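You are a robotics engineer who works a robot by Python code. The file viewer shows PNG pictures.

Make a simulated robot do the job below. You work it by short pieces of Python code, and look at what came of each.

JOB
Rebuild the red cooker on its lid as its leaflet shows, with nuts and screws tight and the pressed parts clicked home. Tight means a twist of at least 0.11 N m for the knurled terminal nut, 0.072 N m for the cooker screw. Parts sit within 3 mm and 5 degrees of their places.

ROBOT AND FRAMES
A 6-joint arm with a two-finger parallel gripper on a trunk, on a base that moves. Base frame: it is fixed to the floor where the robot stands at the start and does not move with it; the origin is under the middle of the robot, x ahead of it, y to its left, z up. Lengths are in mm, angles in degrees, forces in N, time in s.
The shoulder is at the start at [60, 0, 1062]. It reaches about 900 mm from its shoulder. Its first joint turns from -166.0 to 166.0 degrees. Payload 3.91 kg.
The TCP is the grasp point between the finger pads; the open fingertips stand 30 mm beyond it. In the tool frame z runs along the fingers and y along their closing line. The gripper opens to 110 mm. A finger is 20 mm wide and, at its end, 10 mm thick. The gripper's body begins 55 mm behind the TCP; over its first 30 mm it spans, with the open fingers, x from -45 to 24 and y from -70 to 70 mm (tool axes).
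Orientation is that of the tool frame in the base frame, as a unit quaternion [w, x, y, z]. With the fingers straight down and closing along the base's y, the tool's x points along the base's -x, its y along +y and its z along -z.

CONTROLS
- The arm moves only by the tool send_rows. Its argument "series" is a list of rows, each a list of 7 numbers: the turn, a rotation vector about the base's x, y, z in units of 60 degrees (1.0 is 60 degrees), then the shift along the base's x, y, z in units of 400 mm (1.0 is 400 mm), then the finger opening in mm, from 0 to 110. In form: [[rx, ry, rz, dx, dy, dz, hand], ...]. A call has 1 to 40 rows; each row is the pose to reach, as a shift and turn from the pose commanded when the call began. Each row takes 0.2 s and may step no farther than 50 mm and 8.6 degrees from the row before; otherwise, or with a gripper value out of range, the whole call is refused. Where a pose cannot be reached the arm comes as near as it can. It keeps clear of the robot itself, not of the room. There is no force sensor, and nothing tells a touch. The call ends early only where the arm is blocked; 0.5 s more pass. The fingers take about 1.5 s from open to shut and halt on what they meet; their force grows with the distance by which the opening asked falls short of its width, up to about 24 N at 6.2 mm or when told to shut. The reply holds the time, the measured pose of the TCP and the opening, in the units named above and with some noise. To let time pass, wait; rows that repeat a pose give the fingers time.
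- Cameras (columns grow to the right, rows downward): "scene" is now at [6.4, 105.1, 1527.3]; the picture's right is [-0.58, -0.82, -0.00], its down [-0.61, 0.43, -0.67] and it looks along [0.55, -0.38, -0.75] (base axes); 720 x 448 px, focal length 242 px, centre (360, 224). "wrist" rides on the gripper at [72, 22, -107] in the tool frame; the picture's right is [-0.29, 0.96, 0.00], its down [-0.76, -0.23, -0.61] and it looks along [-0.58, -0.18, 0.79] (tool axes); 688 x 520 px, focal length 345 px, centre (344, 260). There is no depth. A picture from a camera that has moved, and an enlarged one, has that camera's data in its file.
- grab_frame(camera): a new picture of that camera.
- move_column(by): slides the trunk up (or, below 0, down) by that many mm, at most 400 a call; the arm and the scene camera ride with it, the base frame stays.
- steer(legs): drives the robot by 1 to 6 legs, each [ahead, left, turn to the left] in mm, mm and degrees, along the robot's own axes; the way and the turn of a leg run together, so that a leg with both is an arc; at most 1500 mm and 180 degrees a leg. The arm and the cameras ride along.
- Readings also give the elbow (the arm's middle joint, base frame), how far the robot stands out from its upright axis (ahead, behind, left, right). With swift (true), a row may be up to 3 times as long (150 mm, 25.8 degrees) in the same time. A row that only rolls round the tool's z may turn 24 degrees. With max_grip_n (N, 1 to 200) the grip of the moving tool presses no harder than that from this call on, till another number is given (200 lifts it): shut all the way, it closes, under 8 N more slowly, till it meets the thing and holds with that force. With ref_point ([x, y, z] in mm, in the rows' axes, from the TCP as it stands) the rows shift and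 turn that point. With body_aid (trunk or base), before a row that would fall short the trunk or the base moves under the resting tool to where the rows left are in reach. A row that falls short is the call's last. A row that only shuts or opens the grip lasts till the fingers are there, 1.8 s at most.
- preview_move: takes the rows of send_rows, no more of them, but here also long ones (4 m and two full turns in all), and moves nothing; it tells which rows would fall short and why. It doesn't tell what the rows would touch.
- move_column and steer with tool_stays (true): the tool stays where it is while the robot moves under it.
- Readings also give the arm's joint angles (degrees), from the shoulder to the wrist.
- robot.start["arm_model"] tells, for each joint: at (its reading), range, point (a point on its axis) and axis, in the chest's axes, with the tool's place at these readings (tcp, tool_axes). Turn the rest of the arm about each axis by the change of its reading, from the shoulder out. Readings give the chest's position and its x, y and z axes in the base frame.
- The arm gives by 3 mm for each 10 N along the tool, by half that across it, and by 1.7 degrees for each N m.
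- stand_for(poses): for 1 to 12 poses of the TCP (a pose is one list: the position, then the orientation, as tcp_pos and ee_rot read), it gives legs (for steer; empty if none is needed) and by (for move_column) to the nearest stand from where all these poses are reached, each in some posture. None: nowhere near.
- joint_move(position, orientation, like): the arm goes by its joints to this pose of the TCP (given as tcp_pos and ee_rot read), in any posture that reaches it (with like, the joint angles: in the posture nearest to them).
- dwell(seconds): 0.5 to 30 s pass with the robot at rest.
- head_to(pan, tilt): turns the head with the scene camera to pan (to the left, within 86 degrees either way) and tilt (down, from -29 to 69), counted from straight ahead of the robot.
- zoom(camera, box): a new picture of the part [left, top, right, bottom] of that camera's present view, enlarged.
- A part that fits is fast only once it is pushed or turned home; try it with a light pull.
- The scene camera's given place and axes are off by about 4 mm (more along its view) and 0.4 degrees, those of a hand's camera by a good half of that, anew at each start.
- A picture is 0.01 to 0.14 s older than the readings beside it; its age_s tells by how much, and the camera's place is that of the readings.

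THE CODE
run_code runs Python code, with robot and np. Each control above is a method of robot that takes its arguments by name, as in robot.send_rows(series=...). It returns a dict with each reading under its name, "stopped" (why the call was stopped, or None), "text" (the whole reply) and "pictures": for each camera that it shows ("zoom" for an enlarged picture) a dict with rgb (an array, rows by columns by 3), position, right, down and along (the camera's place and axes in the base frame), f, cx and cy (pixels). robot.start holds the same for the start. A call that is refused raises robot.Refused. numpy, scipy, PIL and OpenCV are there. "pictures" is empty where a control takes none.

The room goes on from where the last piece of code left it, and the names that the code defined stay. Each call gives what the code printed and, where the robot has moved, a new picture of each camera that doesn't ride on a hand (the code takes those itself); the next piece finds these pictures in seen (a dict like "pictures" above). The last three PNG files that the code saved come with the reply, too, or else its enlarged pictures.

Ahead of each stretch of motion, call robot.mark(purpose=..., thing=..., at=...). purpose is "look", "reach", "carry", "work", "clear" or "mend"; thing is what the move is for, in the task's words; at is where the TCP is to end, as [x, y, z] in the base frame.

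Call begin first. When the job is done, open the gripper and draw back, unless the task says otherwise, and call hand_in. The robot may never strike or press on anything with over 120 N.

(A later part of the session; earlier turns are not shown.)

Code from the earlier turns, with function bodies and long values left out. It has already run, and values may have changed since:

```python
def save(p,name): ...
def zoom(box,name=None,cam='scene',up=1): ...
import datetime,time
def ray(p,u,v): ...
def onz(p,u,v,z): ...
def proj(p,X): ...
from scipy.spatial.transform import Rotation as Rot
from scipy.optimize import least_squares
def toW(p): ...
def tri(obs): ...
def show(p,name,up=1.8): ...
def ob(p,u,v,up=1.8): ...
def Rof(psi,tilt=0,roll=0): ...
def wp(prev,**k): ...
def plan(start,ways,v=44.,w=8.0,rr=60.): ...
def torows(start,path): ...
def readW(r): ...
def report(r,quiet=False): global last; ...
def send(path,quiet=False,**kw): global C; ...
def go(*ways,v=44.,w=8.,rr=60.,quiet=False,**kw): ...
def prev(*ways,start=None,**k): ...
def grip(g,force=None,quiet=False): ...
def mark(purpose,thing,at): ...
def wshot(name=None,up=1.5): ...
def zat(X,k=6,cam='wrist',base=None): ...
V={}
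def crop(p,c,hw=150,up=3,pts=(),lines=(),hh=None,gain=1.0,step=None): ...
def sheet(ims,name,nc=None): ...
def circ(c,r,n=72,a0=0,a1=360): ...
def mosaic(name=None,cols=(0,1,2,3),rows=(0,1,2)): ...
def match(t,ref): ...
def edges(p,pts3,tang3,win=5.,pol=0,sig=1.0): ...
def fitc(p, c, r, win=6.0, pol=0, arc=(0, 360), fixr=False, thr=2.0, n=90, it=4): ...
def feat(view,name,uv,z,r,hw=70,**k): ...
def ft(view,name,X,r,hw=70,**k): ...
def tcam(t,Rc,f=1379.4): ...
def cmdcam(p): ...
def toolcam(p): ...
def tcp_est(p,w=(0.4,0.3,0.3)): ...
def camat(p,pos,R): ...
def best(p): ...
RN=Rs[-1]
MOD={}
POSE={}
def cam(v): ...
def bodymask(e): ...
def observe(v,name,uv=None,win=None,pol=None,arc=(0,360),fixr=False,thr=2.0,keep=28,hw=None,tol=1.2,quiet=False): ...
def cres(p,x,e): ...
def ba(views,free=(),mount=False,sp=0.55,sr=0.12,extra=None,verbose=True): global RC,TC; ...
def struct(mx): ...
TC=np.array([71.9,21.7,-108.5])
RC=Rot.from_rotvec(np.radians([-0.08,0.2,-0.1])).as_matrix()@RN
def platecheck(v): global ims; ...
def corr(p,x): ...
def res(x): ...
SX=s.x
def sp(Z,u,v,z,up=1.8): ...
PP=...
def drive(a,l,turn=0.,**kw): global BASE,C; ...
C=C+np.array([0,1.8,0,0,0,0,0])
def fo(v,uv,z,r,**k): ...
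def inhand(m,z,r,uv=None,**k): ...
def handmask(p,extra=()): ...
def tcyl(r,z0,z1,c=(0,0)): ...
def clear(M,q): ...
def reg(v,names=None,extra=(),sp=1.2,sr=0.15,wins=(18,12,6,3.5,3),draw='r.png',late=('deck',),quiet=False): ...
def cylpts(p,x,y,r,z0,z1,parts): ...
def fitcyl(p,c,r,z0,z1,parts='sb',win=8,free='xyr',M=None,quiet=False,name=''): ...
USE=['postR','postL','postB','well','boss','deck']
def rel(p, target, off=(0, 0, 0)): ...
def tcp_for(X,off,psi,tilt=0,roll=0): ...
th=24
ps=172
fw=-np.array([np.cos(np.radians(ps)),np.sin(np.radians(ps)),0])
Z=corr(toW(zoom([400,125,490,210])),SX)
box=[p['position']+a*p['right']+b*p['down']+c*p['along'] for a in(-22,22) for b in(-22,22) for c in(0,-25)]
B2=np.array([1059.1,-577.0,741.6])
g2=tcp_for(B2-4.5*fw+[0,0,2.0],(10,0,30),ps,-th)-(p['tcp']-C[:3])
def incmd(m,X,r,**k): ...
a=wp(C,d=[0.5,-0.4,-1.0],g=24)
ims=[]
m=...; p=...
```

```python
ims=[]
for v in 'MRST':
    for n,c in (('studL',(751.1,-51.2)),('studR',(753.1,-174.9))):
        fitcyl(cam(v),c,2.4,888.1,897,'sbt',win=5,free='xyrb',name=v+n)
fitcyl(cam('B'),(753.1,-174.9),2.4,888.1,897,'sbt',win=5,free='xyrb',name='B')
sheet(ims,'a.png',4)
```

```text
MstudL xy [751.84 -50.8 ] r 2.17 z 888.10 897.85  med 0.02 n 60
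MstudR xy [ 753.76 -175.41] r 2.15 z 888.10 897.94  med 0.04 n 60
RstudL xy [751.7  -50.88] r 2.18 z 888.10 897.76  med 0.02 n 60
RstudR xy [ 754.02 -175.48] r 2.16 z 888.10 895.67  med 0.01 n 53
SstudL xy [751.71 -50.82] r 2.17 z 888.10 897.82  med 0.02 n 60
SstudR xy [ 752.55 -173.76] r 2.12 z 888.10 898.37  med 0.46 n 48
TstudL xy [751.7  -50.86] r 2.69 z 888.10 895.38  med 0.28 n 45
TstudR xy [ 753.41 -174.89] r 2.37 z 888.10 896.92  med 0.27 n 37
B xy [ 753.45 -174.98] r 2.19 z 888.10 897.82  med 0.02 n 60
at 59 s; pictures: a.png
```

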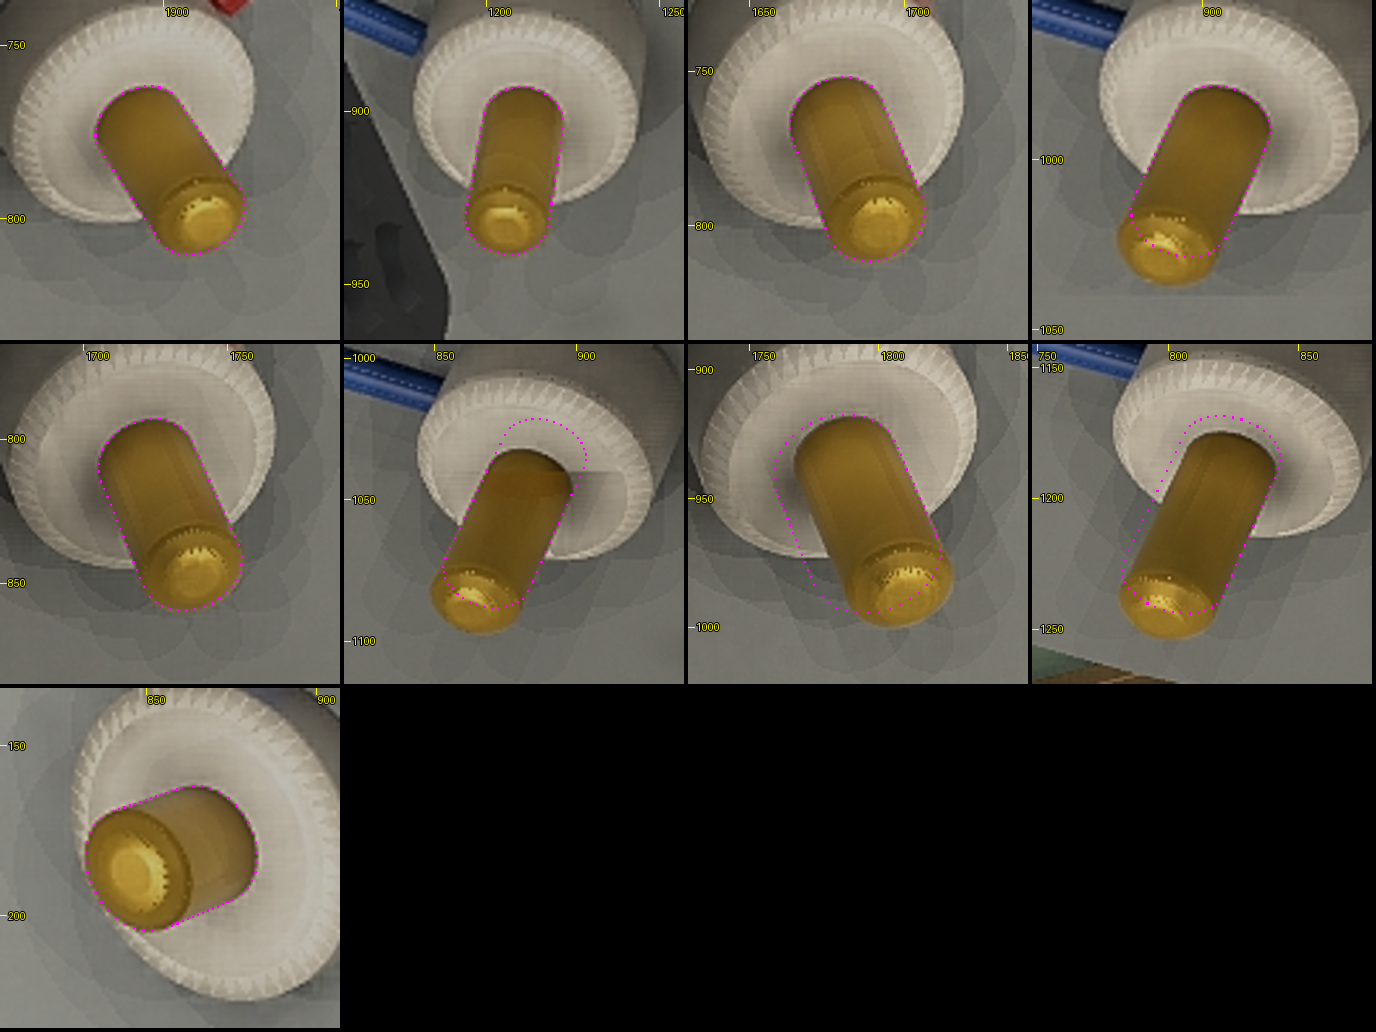

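```python
src7=r'''
EOB={}; EXTRA={}
def mpts(m,p,x=None):
    x=np.array(m['x'] if x is None else x,float)
    if 'parts' in m: return cylpts(p,*x,m['parts'])
    if 'fn' in m: return m['fn'](p,x)
    r=m['r0'] if 'r0' in m else m.setdefault('r0',x[3]); N=160 if r>40 else 60 if r>6 else 30
    a=np.linspace(0,2*np.pi,N,endpoint=False); U=np.stack([np.cos(a),np.sin(a),0*a],1)
    return x[:3]+x[3]*U,np.stack([np.sin(a),-np.cos(a),0*a],1)
def reg(v,names=None,extra=None,sp=1.5,sr=0.15,wins=(18,12,6,3.5,3),draw='r.png',late=('deck',),quiet=False,shift=None):
    if extra is not None: EXTRA[v]=extra
    p0=V[v]; pri=tcp_est(p0); x=np.zeros(6); M=handmask(p0,EXTRA.get(v,())); names=names or USE
    if v in POSE and POSE_ID.get(v)==id(p0): x=np.r_[POSE[v][0]-pri[0],np.degrees(Rot.from_matrix(POSE[v][1]@pri[1].T).as_rotvec())]
    if shift is not None: x[:3]=shift
    def mk(x): return camat(p0,pri[0]+x[:3],Rot.from_rotvec(np.radians(x[3:])).as_matrix()@pri[1])
    for it,win in enumerate(wins):
        p=mk(x); D=[]
        for n in names:
            if n in late and win>7 and len(names)>2: continue
            m=MOD[n]; X,Tn=mpts(m,p)
            if ((X-p['position'])@p['along']).min()<20: continue
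            idx=np.where(clear(M,proj(p,X)))[0]
            if len(idx)<6: continue
            e,nn,st=edges(p,X[idx],Tn[idx],min(win,m.get('maxwin',99)),m.get('pol',0)); g=st>m.get('thr',2.0)
            if g.sum()>=6: D.append((n,X[idx][g],e[g],nn[g],m.get('sig',0.4)*np.sqrt(g.sum()/5),idx[g]))
        def raw(x): q=mk(x); return [((proj(q,d[1])-d[2])*d[3]).sum(1) for d in D]
        for k in range(5):
            sc=max(1.2,win/2) if k<2 else max(1.2,win/6)
            Wt=[1/np.sqrt(1+(r/sc)**2)**(2 if k else 0.5) for r in raw(x)]
            s=least_squares(lambda x:np.concatenate([r*w/d[4] for r,w,d in zip(raw(x),Wt,D)]+[x[:3]/sp,x[3:]/sr]),x); x=s.x
    p=mk(x); POSE[v]=(p['tcp'],p['R']); POSE_ID[v]=id(p0); sd=np.sqrt(np.diag(np.linalg.inv(s.jac.T@s.jac))); c=p0['C']; rs=raw(x)
    for k in [k for k in EOB if k[0]==v]: del EOB[k]
    for d,r in zip(D,rs):
        ok=np.abs(r)<2.5
        if ok.sum()>=8 and ok.mean()>0.55: EOB[(v,d[0])]=(d[5][ok],d[2][ok],d[3][ok],dict(MOD[d[0]]))
    if not quiet: print(v,'tcp',p['tcp'],'true-cmd',p['tcp']-c[:3],'rot',np.degrees(Rot.from_matrix(p['R']@Rof(*c[3:6]).T).as_rotvec()),'sd',sd[:3],'|',' '.join('%s %d/%d %.1f'%(d[0],(np.abs(r)<2).sum(),len(r),np.median(np.abs(r))) for d,r in zip(D,rs)))
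    if draw: crop(p,(1376,700),hw=1376,hh=700,up=0.5,lines=[(d[2][np.abs(r)<2],3) for d,r in zip(D,rs) if (np.abs(r)<2).any()]+[(d[2][np.abs(r)>=2],0) for d,r in zip(D,rs) if (np.abs(r)>=2).any()]).save(draw)
    return p
def ba(views,free=(),mount=False,sp=1.0,sr=0.13,extra=None,verbose=True):
    global TC,RC
    views=list(views); free=list(free); pri={v:tcp_est(V[v]) for v in views}; x0=[]
    for v in views:
        pos,R=POSE.get(v,pri[v]); x0+=list(pos-pri[v][0])+list(np.degrees(Rot.from_matrix(R@pri[v][1].T).as_rotvec()))
    sl={}
    for n in free: sl[n]=slice(len(x0),len(x0)+len(MOD[n]['x'])); x0+=list(MOD[n]['x'])
    TC0,RC0=TC.copy(),RC.copy()
    if mount: x0+=[0]*6
    nv=6*len(views); keys=[k for k in EOB if k[0] in views]
    def unpack(x):
        global TC,RC
        if mount: TC=TC0+x[-6:-3]; RC=Rot.from_rotvec(np.radians(x[-3:])).as_matrix()@RC0
        ps={v:(pri[v][0]+x[6*i:6*i+3],Rot.from_rotvec(np.radians(x[6*i+3:6*i+6])).as_matrix()@pri[v][1]) for i,v in enumerate(views)}
        mx={n:(x[sl[n]] if n in sl else np.array(MOD[n]['x'],float)) for n in MOD}
        return ps,mx
    def rk(k,p,mx):
        idx,e,nn,m=EOB[k]; return ((proj(p,mpts(m,p,mx[k[1]])[0][idx])-e)*nn).sum(1)
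    def res(x):
        ps,mx=unpack(x); cs={v:camat(V[v],*ps[v]) for v in views}
        out=[rk(k,cs[k[0]],mx)/(MOD[k[1]].get('sig',0.3)*np.sqrt(len(EOB[k][0])/5)) for k in keys]
        y=x[:nv].reshape(-1,6); out.append((y[:,:3]/sp).ravel()); out.append((y[:,3:]/sr).ravel())
        for n in free: out.append((mx[n]-np.array(MOD[n]['x']))/5)
        if mount: out.append((TC-np.array([72.0,21.8,-108.7]))/0.5); out.append(np.degrees(Rot.from_matrix(RC@RN.T).as_rotvec())/0.25)
        if extra: out.append(np.array(extra(mx),float))
        return np.concatenate(out)
    s=least_squares(res,np.array(x0,float),x_scale='jac',max_nfev=8)
    ps,mx=unpack(s.x); POSE.update(ps); sd=np.sqrt(np.abs(np.diag(np.linalg.pinv(s.jac.T@s.jac))))
    for n in free: MOD[n]['x']=mx[n].copy()
    if verbose:
        for i,v in enumerate(views):
            c=V[v]['C']; print(v,'true-cmd',ps[v][0]-c[:3],'rot',np.degrees(Rot.from_matrix(ps[v][1]@Rof(*c[3:6]).T).as_rotvec()),' '.join('%s %.1f'%(k[1],np.sqrt(np.mean(rk(k,cam(v),mx)**2))) for k in keys if k[0]==v))
        for n in free: print(n,mx[n],sd[sl[n]])
        if mount: print('mount',TC,np.degrees(Rot.from_matrix(RC@RN.T).as_rotvec()),sd[-6:])
'''
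exec(src7)
POSE_ID={v:id(V[v]) for v in POSE}
MOD['boss']['x']=np.array([671.55,-114.3,889.1,19.9])
MOD['studL']=dict(x=[751.2,-51.2,2.17,889.1,898.7],parts='sbt',sig=0.3,maxwin=12)
MOD['studR']=dict(x=[753.1,-175.1,2.17,889.1,898.7],parts='sbt',sig=0.3,maxwin=12)
MOD['pinL']=dict(x=[727.25,-91.3,2.48,879.1,903.7],parts='sbt',sig=0.3,maxwin=14)
MOD['pinR']=dict(x=[728.05,-135.25,2.48,879.1,903.7],parts='sbt',sig=0.3,maxwin=14)
base=['postR','postL','postB','well','deck','studL','studR']
for v in 'AB': reg(v,base+['pivot'],draw=None,wins=(6,3.5,3))
for v in 'GH': reg(v,['postR','deck'],extra=[tcyl(81,-43,-31)],draw=None,wins=(3.5,3))
USE=base+['boss','pinL','pinR']
for v in ['M','R','S','T']: reg(v,extra=[tcyl(8.5,-33,-22)] if v!='M' else [],draw=None,wins=(8,6,3.5,3))
reg('N',['deck','studR'],draw=None)
POSE.pop('R2'); reg('R2',wins=(18,14,12,6,3.5,3))
def struct2(mx):
    o=struct(mx); w=mx['well']
    o+=list((mx['studL'][2:]-mx['studR'][2:])/0.03)+list((mx['pinL'][2:]-mx['pinR'][2:])/0.03)
    o+=[(np.linalg.norm(mx['studL'][:2]-w[:2])-np.linalg.norm(mx['studR'][:2]-w[:2]))/0.05,(np.linalg.norm(mx['pinL'][:2]-mx['boss'][:2])-np.linalg.norm(mx['pinR'][:2]-mx['boss'][:2]))/0.05]
    return o
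t0=time.time(); ba(['A','B','G','H','M','R','S','T','N','R2'],free=[n for n in MOD if n!='peg'],extra=struct2,mount=True); print(time.time()-t0)
```

```text
A tcp [ 600.18 -189.7  1086.38] true-cmd [0.18 0.3  1.38] rot [-0.16  0.2   0.15] sd [0.1  0.12 0.16] | postR 30/30 0.0 postL 30/30 0.2 postB 30/30 0.2 well 160/160 0.2 deck 75/76 0.2 studL 60/60 0.3 pivot 29/30 0.3
B tcp [ 680.28 -120.16 1020.06] true-cmd [ 0.28 -0.16  0.06] rot [-0.11  0.1   0.12] sd [0.13 0.08 0.06] | postB 30/30 0.0 well 131/131 0.3 deck 78/78 0.5 studL 19/19 0.0 studR 60/60 0.2 pivot 27/28 0.5
G tcp [ 671.35 -116.66  985.45] true-cmd [-0.15 -1.36  0.45] rot [ 0.12 -0.06 -0.03] sd [0.26 0.26 0.13] | postR 30/30 0.1 deck 41/41 0.2
H tcp [ 670.93 -116.08  931.3 ] true-cmd [-0.87 -1.08 -0.7 ] rot [ 0.07 -0.06 -0.  ] sd [0.19 0.19 0.07] | postR 30/30 0.1 deck 51/52 0.3
M tcp [ 700.15 -133.9  1000.1 ] true-cmd [0.15 1.1  0.1 ] rot [ 0.16  0.2  -0.39] sd [0.09 0.08 0.05] | postR 30/30 0.1 postB 30/30 0.2 well 94/94 0.2 deck 64/64 0.2 studL 35/35 0.2 studR 54/54 0.3 boss 58/60 0.5 pinR 60/60 0.3
R tcp [726.23 -88.83 959.95] true-cmd [-0.77  2.67 -2.05] rot [ 0.08  0.29 -0.37] sd [0.08 0.05 0.06] | well 54/54 0.3 deck 59/59 0.5 studL 60/60 0.2 studR 60/60 0.5 boss 58/60 1.0 pinL 45/45 0.2 pinR 60/60 0.5
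S tcp [728.4  -91.64 941.8 ] true-cmd [-0.12  2.54 -0.79] rot [ 0.02  0.34 -0.35] sd [0.06 0.04 0.05] | well 45/45 0.3 deck 52/52 0.7 studL 60/60 0.2 studR 60/60 0.5 boss 51/58 1.2 pinL 32/32 0.3 pinR 60/60 0.5
T tcp [728.58 -91.99 909.61] true-cmd [ 0.56  2.09 -1.69] rot [-0.74 -0.63 -0.99] sd [0.03 0.02 0.04] | well 18/27 1.8 deck 23/31 1.0 studL 50/60 0.7 studR 60/60 0.5 boss 11/15 0.8 pinL 18/18 0.3 pinR 15/33 2.0
N tcp [ 793.51 -297.73  998.85] true-cmd [-0.53  1.04 -1.15] rot [ 0.23  0.08 -0.28] sd [0.26 0.33 0.47] | deck 32/32 0.3 studR 60/60 0.2
R2 tcp [ 721.17 -133.22  968.37] true-cmd [-0.1   4.18  0.26] rot [ 0.07  0.05 -0.54] sd [0.07 0.06 0.05] | well 23/23 0.4 studL 60/60 0.1 studR 60/60 0.2 boss 24/24 0.5 pinL 18/20 0.7 pinR 17/23 1.2
A true-cmd [ 0.47 -0.05  1.43] rot [-0.11  0.25  0.32] postR 0.1 postL 0.2 postB 0.1 well 0.3 deck 0.5 studL 0.2 pivot 0.6
B true-cmd [ 0.59 -0.03  0.39] rot [-0.12  0.14  0.3 ] postB 0.1 well 0.3 deck 0.4 studL 0.1 studR 0.2 pivot 0.8
G true-cmd [-0.19 -1.45  0.87] rot [ 0.14 -0.    0.03] postR 0.1 deck 0.3
H true-cmd [-0.93 -1.14 -0.35] rot [0.08 0.02 0.06] postR 0.2 deck 0.6
M true-cmd [-0.09  0.77  0.34] rot [ 0.27  0.17 -0.21] postR 0.1 postB 0.2 well 0.5 deck 0.5 studL 0.1 studR 0.2 boss 0.5 pinR 0.2
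R true-cmd [-1.44  2.1  -1.28] rot [ 0.39  0.19 -0.07] well 0.7 deck 0.7 studL 0.3 studR 0.3 boss 0.7 pinL 0.3 pinR 0.3
S true-cmd [-0.77  2.01 -0.  ] rot [ 0.36  0.24 -0.03] well 0.8 deck 0.7 studL 0.3 studR 0.3 boss 0.7 pinL 0.3 pinR 0.3
T true-cmd [ 0.21  1.75 -1.03] rot [-0.51 -0.56 -0.74] well 1.2 deck 1.6 studL 0.8 studR 0.5 boss 1.2 pinL 0.6 pinR 1.1
N true-cmd [-0.52  1.13 -0.44] rot [ 0.2   0.12 -0.2 ] deck 0.4 studR 0.2
R2 true-cmd [-0.2   4.01  0.8 ] rot [ 0.1   0.16 -0.35] well 0.6 studL 0.4 studR 0.3 boss 0.7 pinL 1.1 pinR 1.4
postR [ 618.76 -210.34  936.39    2.67] [0.48 0.3  0.64 0.01]
postL [615.45 -19.97 936.39   2.66] [0.57 0.3  0.64 0.02]
postB [ 781.99 -112.29  936.4     2.66] [0.57 0.44 0.64 0.02]
pivot [ 576.01 -115.86  927.71    1.91] [0.52 0.1  0.67 0.04]
well [ 672.06 -114.2   881.56   82.67] [0.45 0.17 0.74 0.25]
deck [ 672.08 -114.17  881.55  127.78] [0.45 0.17 0.74 0.38]
boss [ 671.2  -114.12  890.17   19.84] [0.45 0.18 0.73 0.06]
studL [750.9  -50.86   2.14 889.57 899.26] [0.56 0.42 0.01 0.73 0.71]
studR [ 753.07 -174.76    2.16  889.56  899.28] [0.52 0.4  0.01 0.73 0.71]
pinL [726.73 -91.09   2.5  880.07 904.66] [0.5  0.32 0.01 0.75 0.7 ]
pinR [ 727.55 -134.96    2.46  880.1   904.62] [0.48 0.31 0.01 0.75 0.7 ]
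mount [  72.11   22.54 -108.62] [-0.01 -0.06  0.07] [0.39 0.3  0.47 0.05 0.05 0.14]
9.685845375061035
at 59 s; pictures: r.png
```

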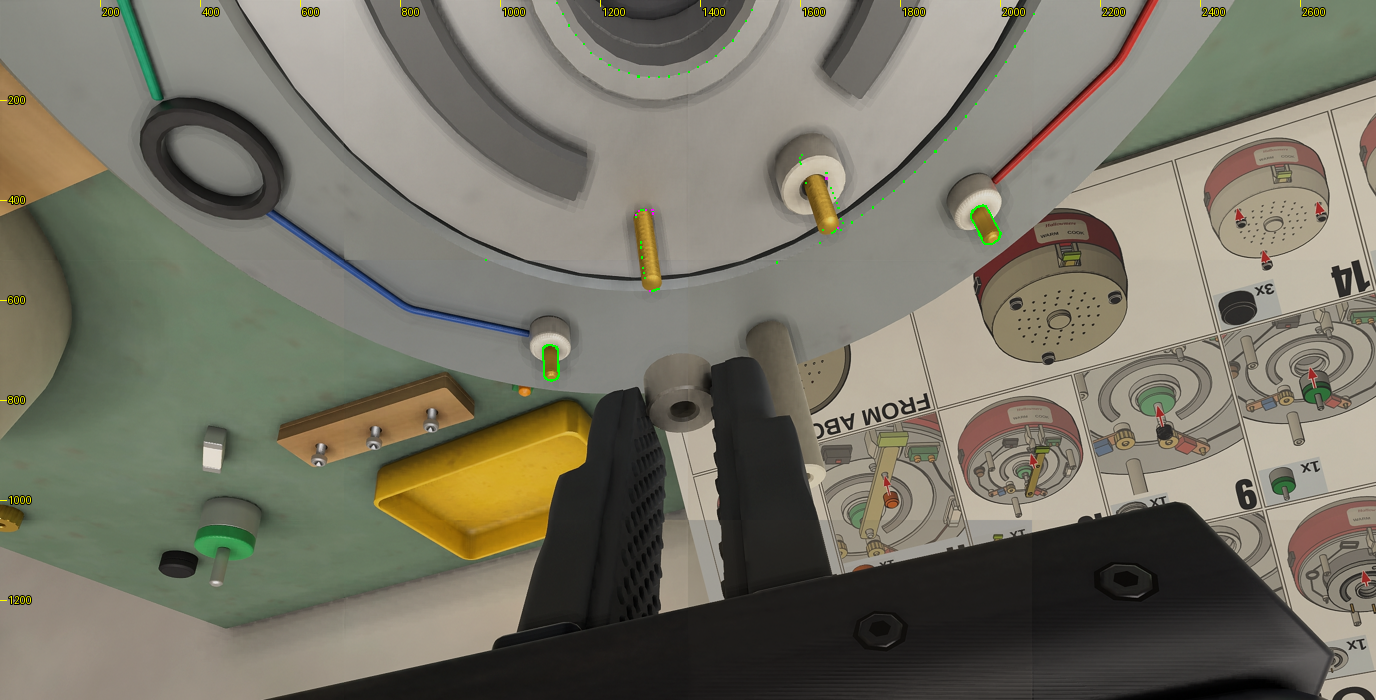

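```python
exec(src7.replace("EOB={}; EXTRA={}","").replace("(TC-np.array([72.0,21.8,-108.7]))/0.5","(TC-np.array([72.0,21.75,-108.7]))/np.array([0.5,0.1,0.5])"))
for v in ['T','R2']:
    POSE.pop(v); reg(v,base,draw=None,wins=(18,12,6,3.5,3))
FR=[n for n in MOD if n!='peg']
ba(['A','B','G','H','M','R','S','T','N','R2'],free=FR,extra=struct2,mount=True)
ims=[]
for v in ['T','R2']:
    p=cam(v); x=MOD['pinR']['x']; fitcyl(p,x,x[2],x[3],x[4],'sbt',win=10,free='xy',name=v); fitcyl(p,x,x[2],x[3],x[4],'sbt',win=10,free='xyab',name=v)
    print(fitc(p,MOD['boss']['x'][:3],MOD['boss']['x'][3],pol=1,fixr=True)[:3])
sheet(ims,'a.png',4)
```

```text
T tcp [727.92 -92.91 911.43] true-cmd [-0.11  1.17  0.13] rot [ 0.13  0.19 -0.24] sd [0.06 0.05 0.1 ] | well 26/29 0.2 deck 40/43 0.8 studL 60/60 0.2 studR 60/60 0.2
R2 tcp [ 721.28 -133.84  968.94] true-cmd [0.01 3.56 0.84] rot [ 0.28  0.3  -0.13] sd [0.13 0.19 0.08] | well 40/40 0.7 studL 60/60 0.2 studR 60/60 0.2
A true-cmd [0.03 0.36 1.41] rot [-0.09  0.12  0.25] postR 0.1 postL 0.2 postB 0.1 well 0.2 deck 0.4 studL 0.2 pivot 0.6
B true-cmd [ 0.13 -0.23  0.27] rot [-0.01  0.09  0.23] postB 0.1 well 0.2 deck 0.3 studL 0.1 studR 0.2 pivot 0.8
G true-cmd [-0.01 -1.26  0.67] rot [ 0.11 -0.05 -0.01] postR 0.1 deck 0.3
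H true-cmd [-0.79 -0.93 -0.46] rot [ 0.05 -0.05  0.01] postR 0.2 deck 0.5
M true-cmd [0.01 1.14 0.29] rot [ 0.18  0.1  -0.29] postR 0.1 postB 0.2 well 0.2 deck 0.2 studL 0.1 studR 0.2 boss 0.4 pinR 0.2
R true-cmd [-1.16  2.59 -1.52] rot [ 0.15  0.09 -0.24] well 0.2 deck 0.4 studL 0.2 studR 0.2 boss 0.5 pinL 0.2 pinR 0.1
S true-cmd [-0.52  2.47 -0.22] rot [ 0.11  0.13 -0.21] well 0.3 deck 0.4 studL 0.2 studR 0.3 boss 0.5 pinL 0.2 pinR 0.1
T true-cmd [-0.03  1.33  0.25] rot [ 0.14  0.13 -0.24] well 0.2 deck 0.4 studL 0.3 studR 0.4
N true-cmd [-0.68  1.1  -0.26] rot [ 0.18  0.1  -0.19] deck 0.3 studR 0.2
R2 true-cmd [0.02 3.7  0.72] rot [ 0.24  0.12 -0.2 ] well 0.5 studL 0.3 studR 0.3
postR [ 618.68 -210.32  936.37    2.66] [0.47 0.3  0.64 0.01]
postL [615.76 -20.06 936.37   2.65] [0.57 0.3  0.64 0.02]
postB [ 781.96 -112.7   936.38    2.65] [0.57 0.45 0.64 0.02]
pivot [ 576.16 -115.79  927.68    1.9 ] [0.51 0.11 0.67 0.04]
well [ 672.12 -114.35  881.4    82.61] [0.44 0.17 0.74 0.25]
deck [ 672.11 -114.33  881.39  127.74] [0.45 0.18 0.74 0.38]
boss [ 671.4  -114.22  889.36   19.92] [0.44 0.18 0.76 0.07]
studL [751.05 -51.26   2.15 889.59 899.31] [0.56 0.43 0.01 0.73 0.71]
studR [ 752.92 -175.04    2.16  889.58  899.32] [0.52 0.41 0.01 0.73 0.71]
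pinL [726.92 -91.32   2.48 879.73 904.46] [0.5  0.32 0.02 0.76 0.71]
pinR [ 727.65 -135.22    2.46  879.73  904.46] [0.48 0.32 0.02 0.76 0.7 ]
mount [  71.89   21.8  -108.71] [-0.13  0.04  0.13] [0.39 0.1  0.47 0.05 0.06 0.15]
T xy [ 727.73 -136.19] r 2.46 z 879.73 904.46  med 0.24 n 60
T xy [ 727.92 -136.37] r 2.46 z 879.37 904.13  med 0.04 n 60
(array([ 671.71, -114.71,  889.36]), np.float64(19.924420042970567), 0.7607730179528964)
R2 xy [ 727.68 -136.25] r 2.46 z 879.73 904.46  med 0.24 n 60
R2 xy [ 728.58 -136.44] r 2.46 z 878.49 903.39  med 0.02 n 60
(array([ 671.6 , -114.81,  889.36]), np.float64(19.924420042970567), 0.428050892510255)
at 59 s; pictures: a.png
```

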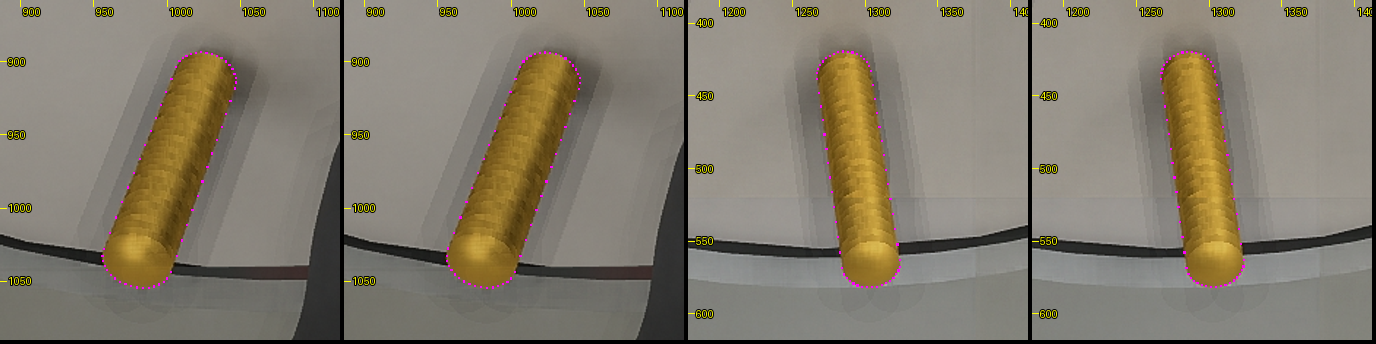

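```python
MOD['pinR']['x']=np.array([727.85,-136.3,2.47,879.45,904.2]); MOD['boss']['x']=np.array([671.65,-114.75,889.4,19.92])
p=cam('R2'); ims=[]
for dz in (23.5,24.7):
    c0=p['tcp']+p['R']@np.array([3.3,0,dz]); c,r,rms,e=fitc(p,c0,8,win=8,pol=-1); print(p['R'].T@(c-p['tcp']),r,rms)
off=p['R'].T@(c-np.array([0,0,9.5])-p['tcp']); print(off)
def relT(p,target,off=(0,0,0)): return np.array(target,float)-(p['tcp']+p['R']@np.array(off,float))
d=relT(p,[727.85,-136.3,910],off); print(d)
go(dict(d=d*[1,0.85,1]),v=10)
m=mosaic('S2'); p=reg('S2',base+['boss'],extra=[tcyl(12,-38,-20,(4,0))],shift=[0,1.5,0])
x=MOD['pinR']['x']; b=fitcyl(p,x,x[2],x[3],895,'sb',win=8,free='xy')
print(relT(p,[b[0],b[1],906.5],off))
ims.append(crop(m,(1350,720),hw=170,up=1)); sheet(ims,'a.png',4)
```

```text
[ 3.78  0.22 23.29] 7.284364412355412 0.43758124195708387
[ 3.86 -0.02 24.45] 7.490674658393126 0.8069410460194059
[ 7.71 -0.06 33.14]
[  0.2   -2.66 -25.4 ]
t 59.9 cmd [ 721.47 -139.66  942.7   180.    -24.      0.      6.  ] | err [1.35 3.02 0.9 ] rot [ 0.33  0.1  -0.23] | w 14.8 | j [-26.1, 24.2, 0.0, 115.4, -29.1, 21.2, 52.3] | trunk 88.0 | stop None
S2 tcp [ 722.23 -137.03  943.8 ] true-cmd [0.76 2.63 1.1 ] rot [ 0.21  0.16 -0.24] sd [0.05 0.04 0.04] | well 43/44 0.2 studL 57/60 0.2 studR 27/27 0.0 boss 25/25 0.5
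 xy [ 727.94 -136.28] r 2.47 z 879.45 895.00  med 0.24 n 44
[-0.63  0.72 -3.87]
at 60 s; pictures: scene, r.png, a.png
```

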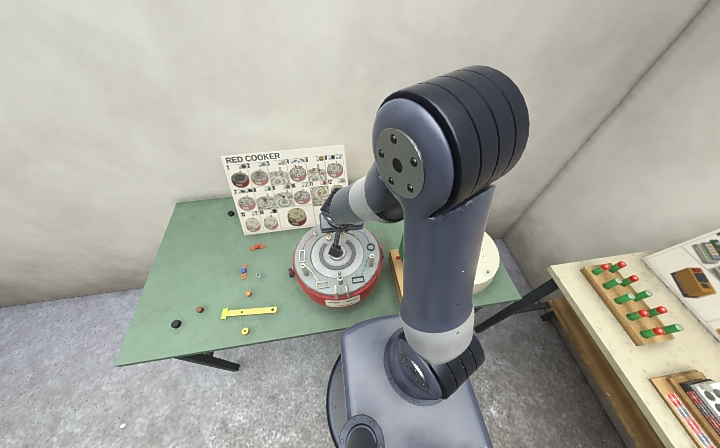

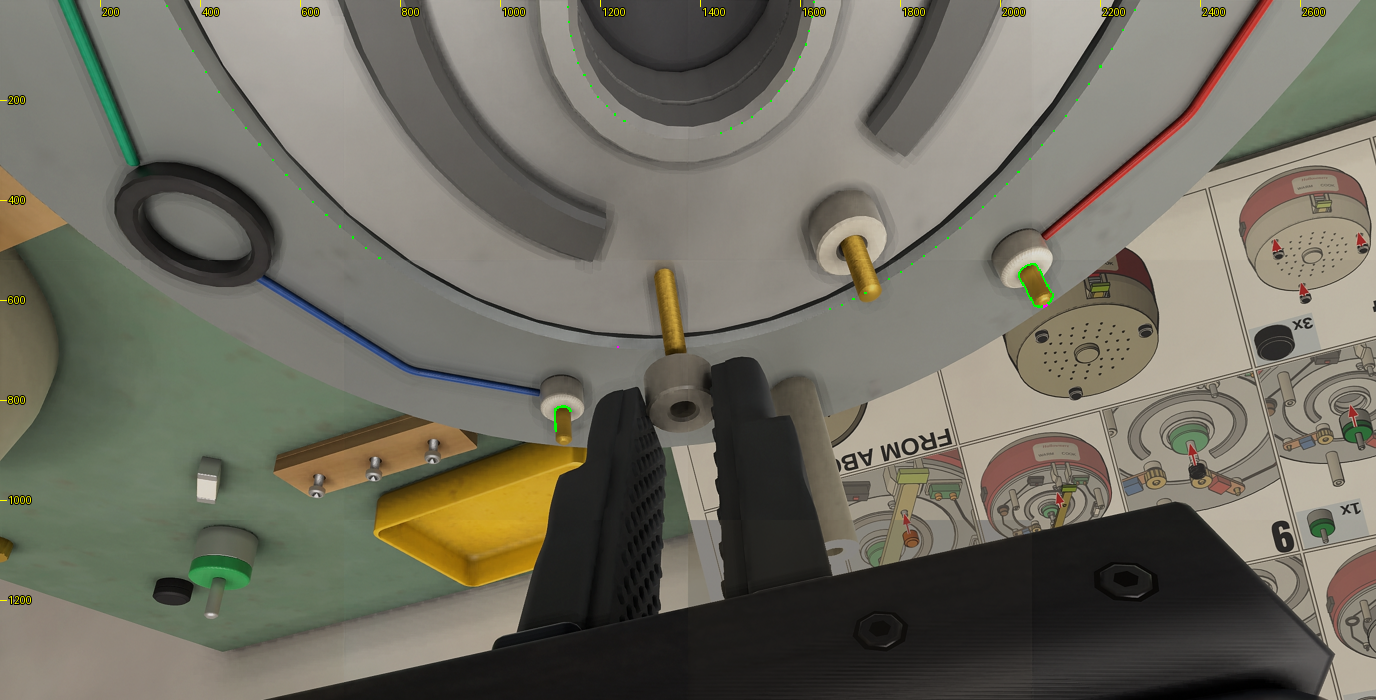

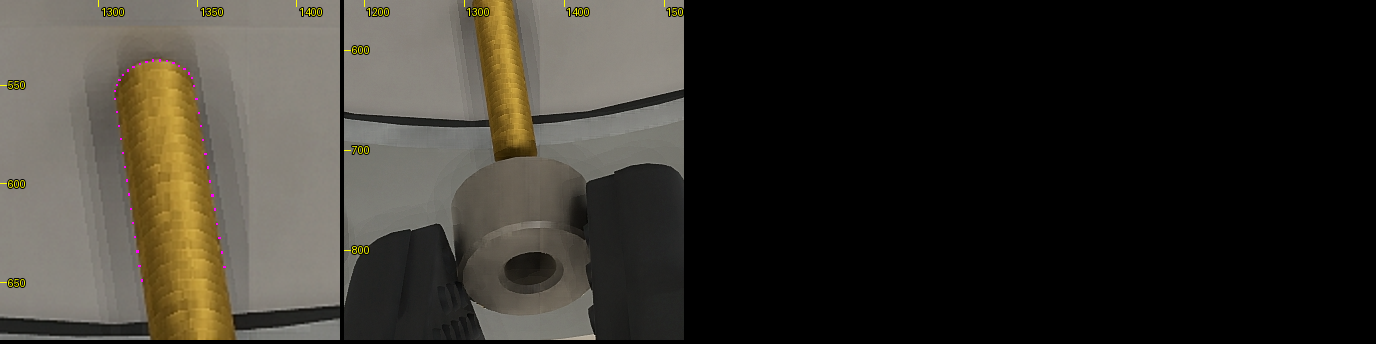

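```python
ims=[]
c,r=incmd(V['Q'],B2+[0,0,9.3],8,win=15,pol=-1)
Rq=Rof(*V['Q']['C'][3:6]); off=Rq.T@(c-[0,0,9.5]-V['Q']['C'][:3]); top=Rq.T@(c-V['Q']['C'][:3]); print(off)
p=cam('S2'); cc=p['tcp']+p['R']@top
ims.append(crop(p,cc,100,1.7,lines=[circ(cc,8),circ(cc-[0,0,9.2],7.9),circ(cc+[0,0,0.5],3.57,36)]))
d=relT(p,[727.9,-136.3,906.5],off); print(d)
go(dict(d=[d[0]*0.9,d[1]*0.9,-2.5],r=1,v=3),dict(d=[0,0,-10],v=5))
m=mosaic('T2'); p=reg('T2',base+['boss'],extra=[tcyl(12,-38,-20,(4,0))],shift=[0,1.5,0]); print(relT(p,[727.9,-136.3,879.4],off))
cc=p['tcp']+p['R']@top
ims.append(crop(p,cc,100,1.7,lines=[circ(cc,8),circ(cc-[0,0,9.2],7.9),circ(cc+[0,0,0.5],3.57,36)]))
sheet(ims,'a.png',4)
```

```text
W [1059.25 -576.93  750.9 ] tool [ 3.51  0.16 24.36] r 7.98 rms 0.39
[ 7.38  0.16 33.04]
[-0.94  0.48 -4.1 ]
t 61.2 cmd [ 720.63 -139.23  930.2   180.    -24.      0.      6.  ] | err [0.41 0.79 0.8 ] rot [ 0.31  0.21 -0.24] | w 14.8 | j [-26.1, 26.1, 0.0, 116.1, -32.7, 19.0, 56.0] | trunk 88.0 | stop None
T2 tcp [ 720.4  -137.37  931.31] true-cmd [-0.23  1.86  1.11] rot [ 0.02  0.17 -0.45] sd [0.1  0.05 0.07] | well 45/46 0.3 studL 55/59 0.2 boss 24/26 0.5
[  0.9    0.95 -18.71]
at 61 s; pictures: scene, r.png, a.png
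```

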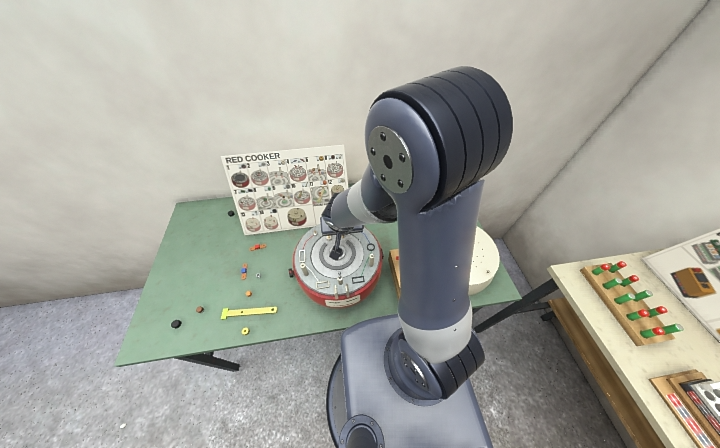

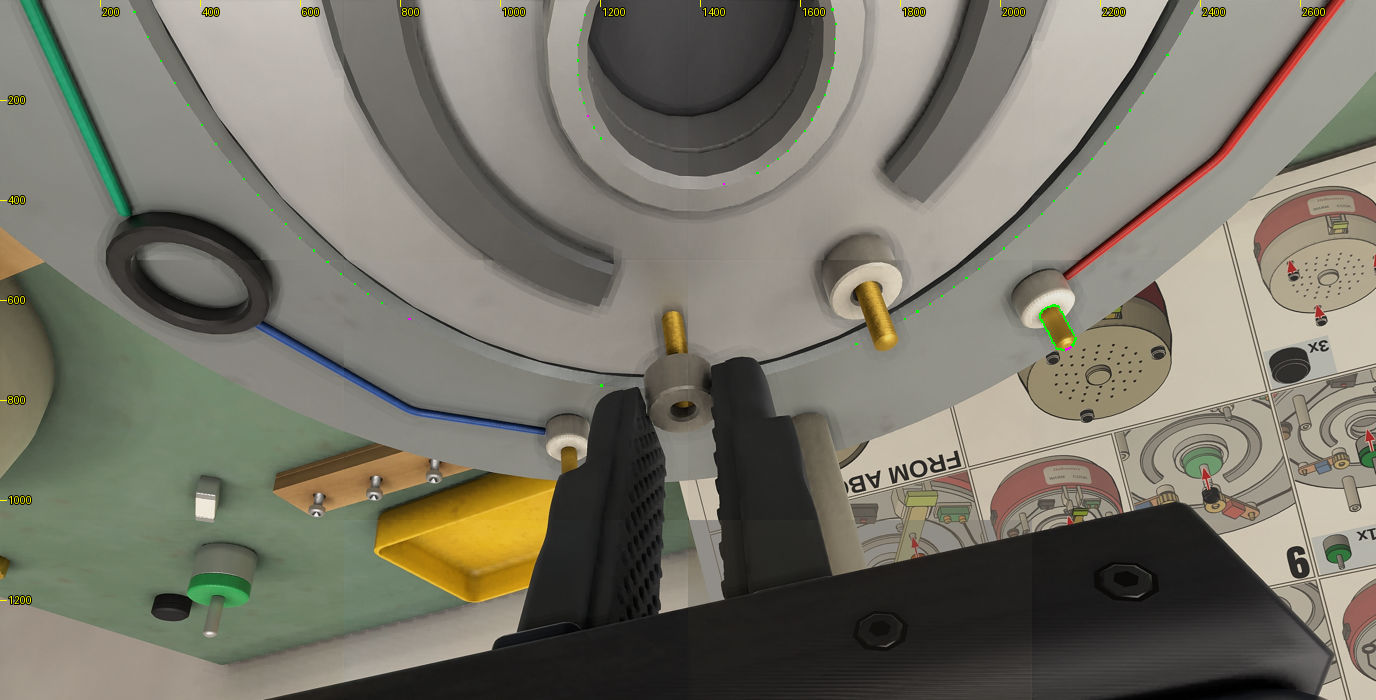

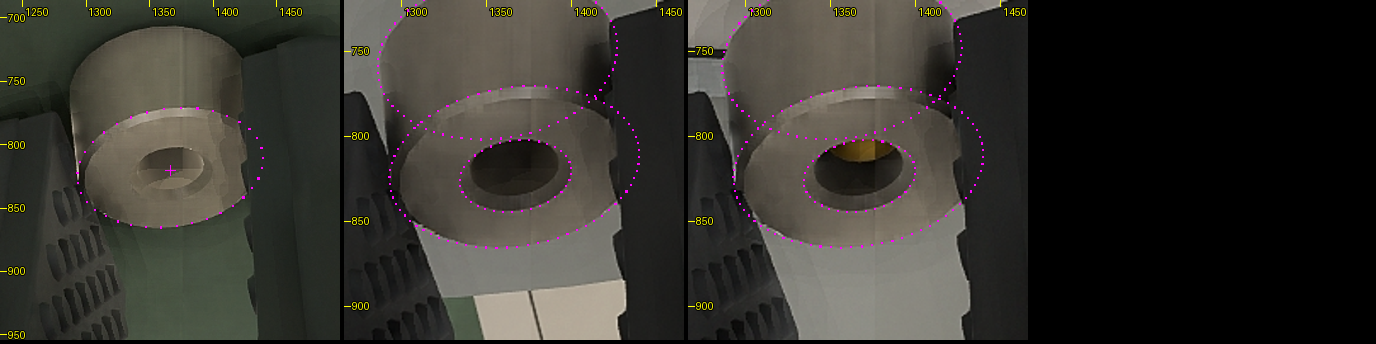

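```python
go(dict(d=[0.7,0.8,-6],r=2),dict(d=[0,0,-12.2]),v=8)
m=mosaic('T3'); p=reg('T3',base,extra=[tcyl(12,-38,-20,(4,0))],shift=[0,1.5,0]); print(relT(p,[727.9,-136.3,879.4],off))
ims=[]; cc=p['tcp']+p['R']@top
ims.append(crop(p,cc,100,1.7,lines=[circ(cc,8),circ(cc-[0,0,9.2],7.9),circ(cc+[0,0,0.5],3.57,36)]))
sheet(ims,'a.png',4)
for k in('redL','redR','blueF','blueN'): print(k,PP[k])
```

```text
t 62.2 cmd [ 721.33 -138.43  912.    180.    -24.      0.      6.  ] | err [1.05 0.67 0.9 ] rot [ 0.28  0.2  -0.13] | w 14.8 | j [-26.2, 29.2, 0.0, 116.3, -38.9, 16.3, 62.5] | trunk 88.0 | stop None
T3 tcp [ 721.93 -137.37  913.1 ] true-cmd [0.6  1.06 1.1 ] rot [ 0.19  0.25 -0.13] sd [0.26 0.1  0.11] | well 55/58 0.2 studL 53/53 0.2
[-0.58  0.82 -0.49]
redL [812.89 207.08 744.  ]
redR [819.52 161.28 744.  ]
blueF [746.6 220.9 744. ]
blueN [699.24 219.28 744.  ]
at 62 s; pictures: scene, r.png, a.png
```

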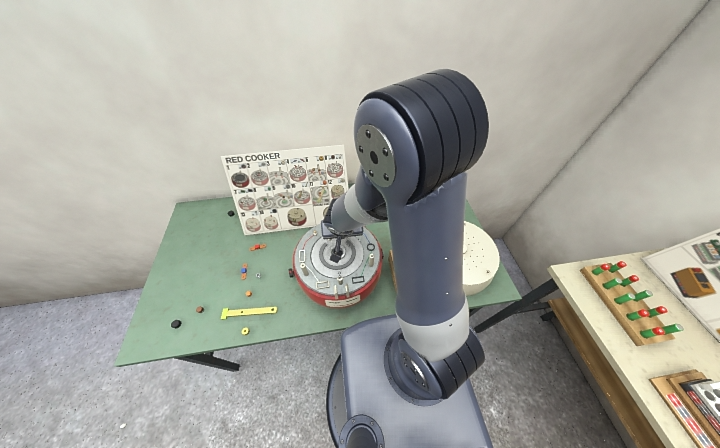

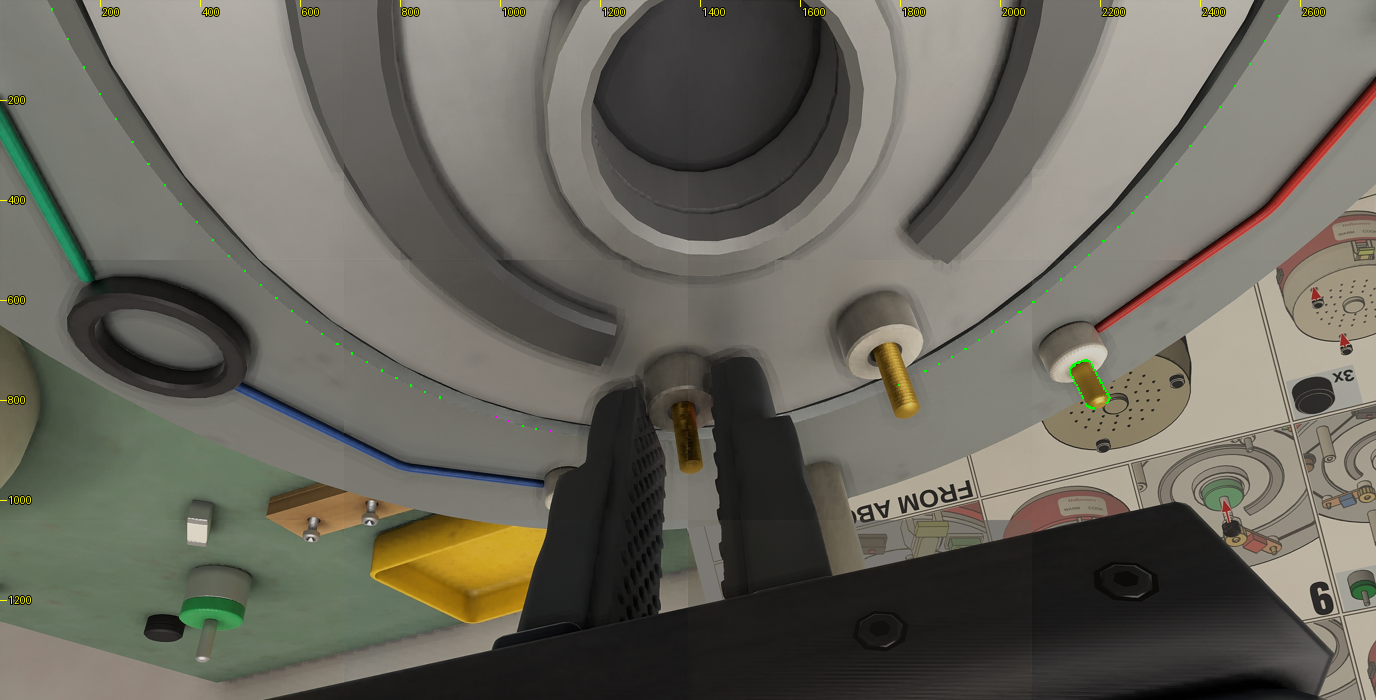

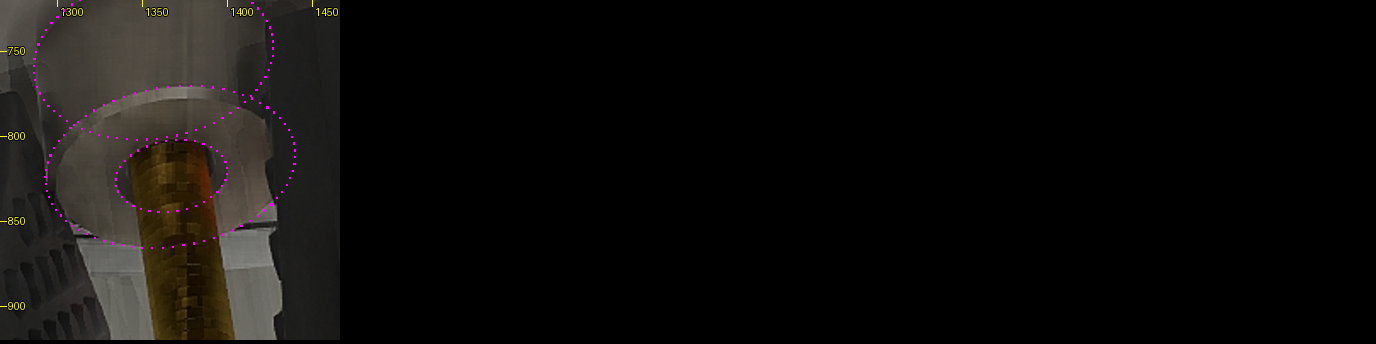

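```python
mark('clear','second white bead',[715,-138,960])
grip(25,quiet=True)
mark('reach','red link',[816,184,773])
go(dict(d=[-6,0,50],v=25,r=25),dict(f=740,l=-30,z=1005,psi=215,tilt=-10,r=70),dict(f=812,l=180,z=900,psi=274,tilt=0,g=32,r=50),dict(f=816,l=182,z=825,psi=278.2,v=25,g=30))
m=mosaic('W1')
crop(m,(1376,700),hw=1376,hh=700,up=0.55).save('b.png')
crop(m,(1376,700),hw=300,hh=300,up=2).save('a.png')
```

```text
t 67.5 cmd [816.  182.  825.  278.2   0.    0.   30. ] | err [-0.32  2.64 -1.  ] rot [-0.31  0.16 -0.32] | w 30.9 | j [-44.9, 77.0, 0.0, 32.8, 0.1, 70.5, -52.6] | trunk 88.0 | stop None
at 68 s; pictures: scene, b.png, a.png
```

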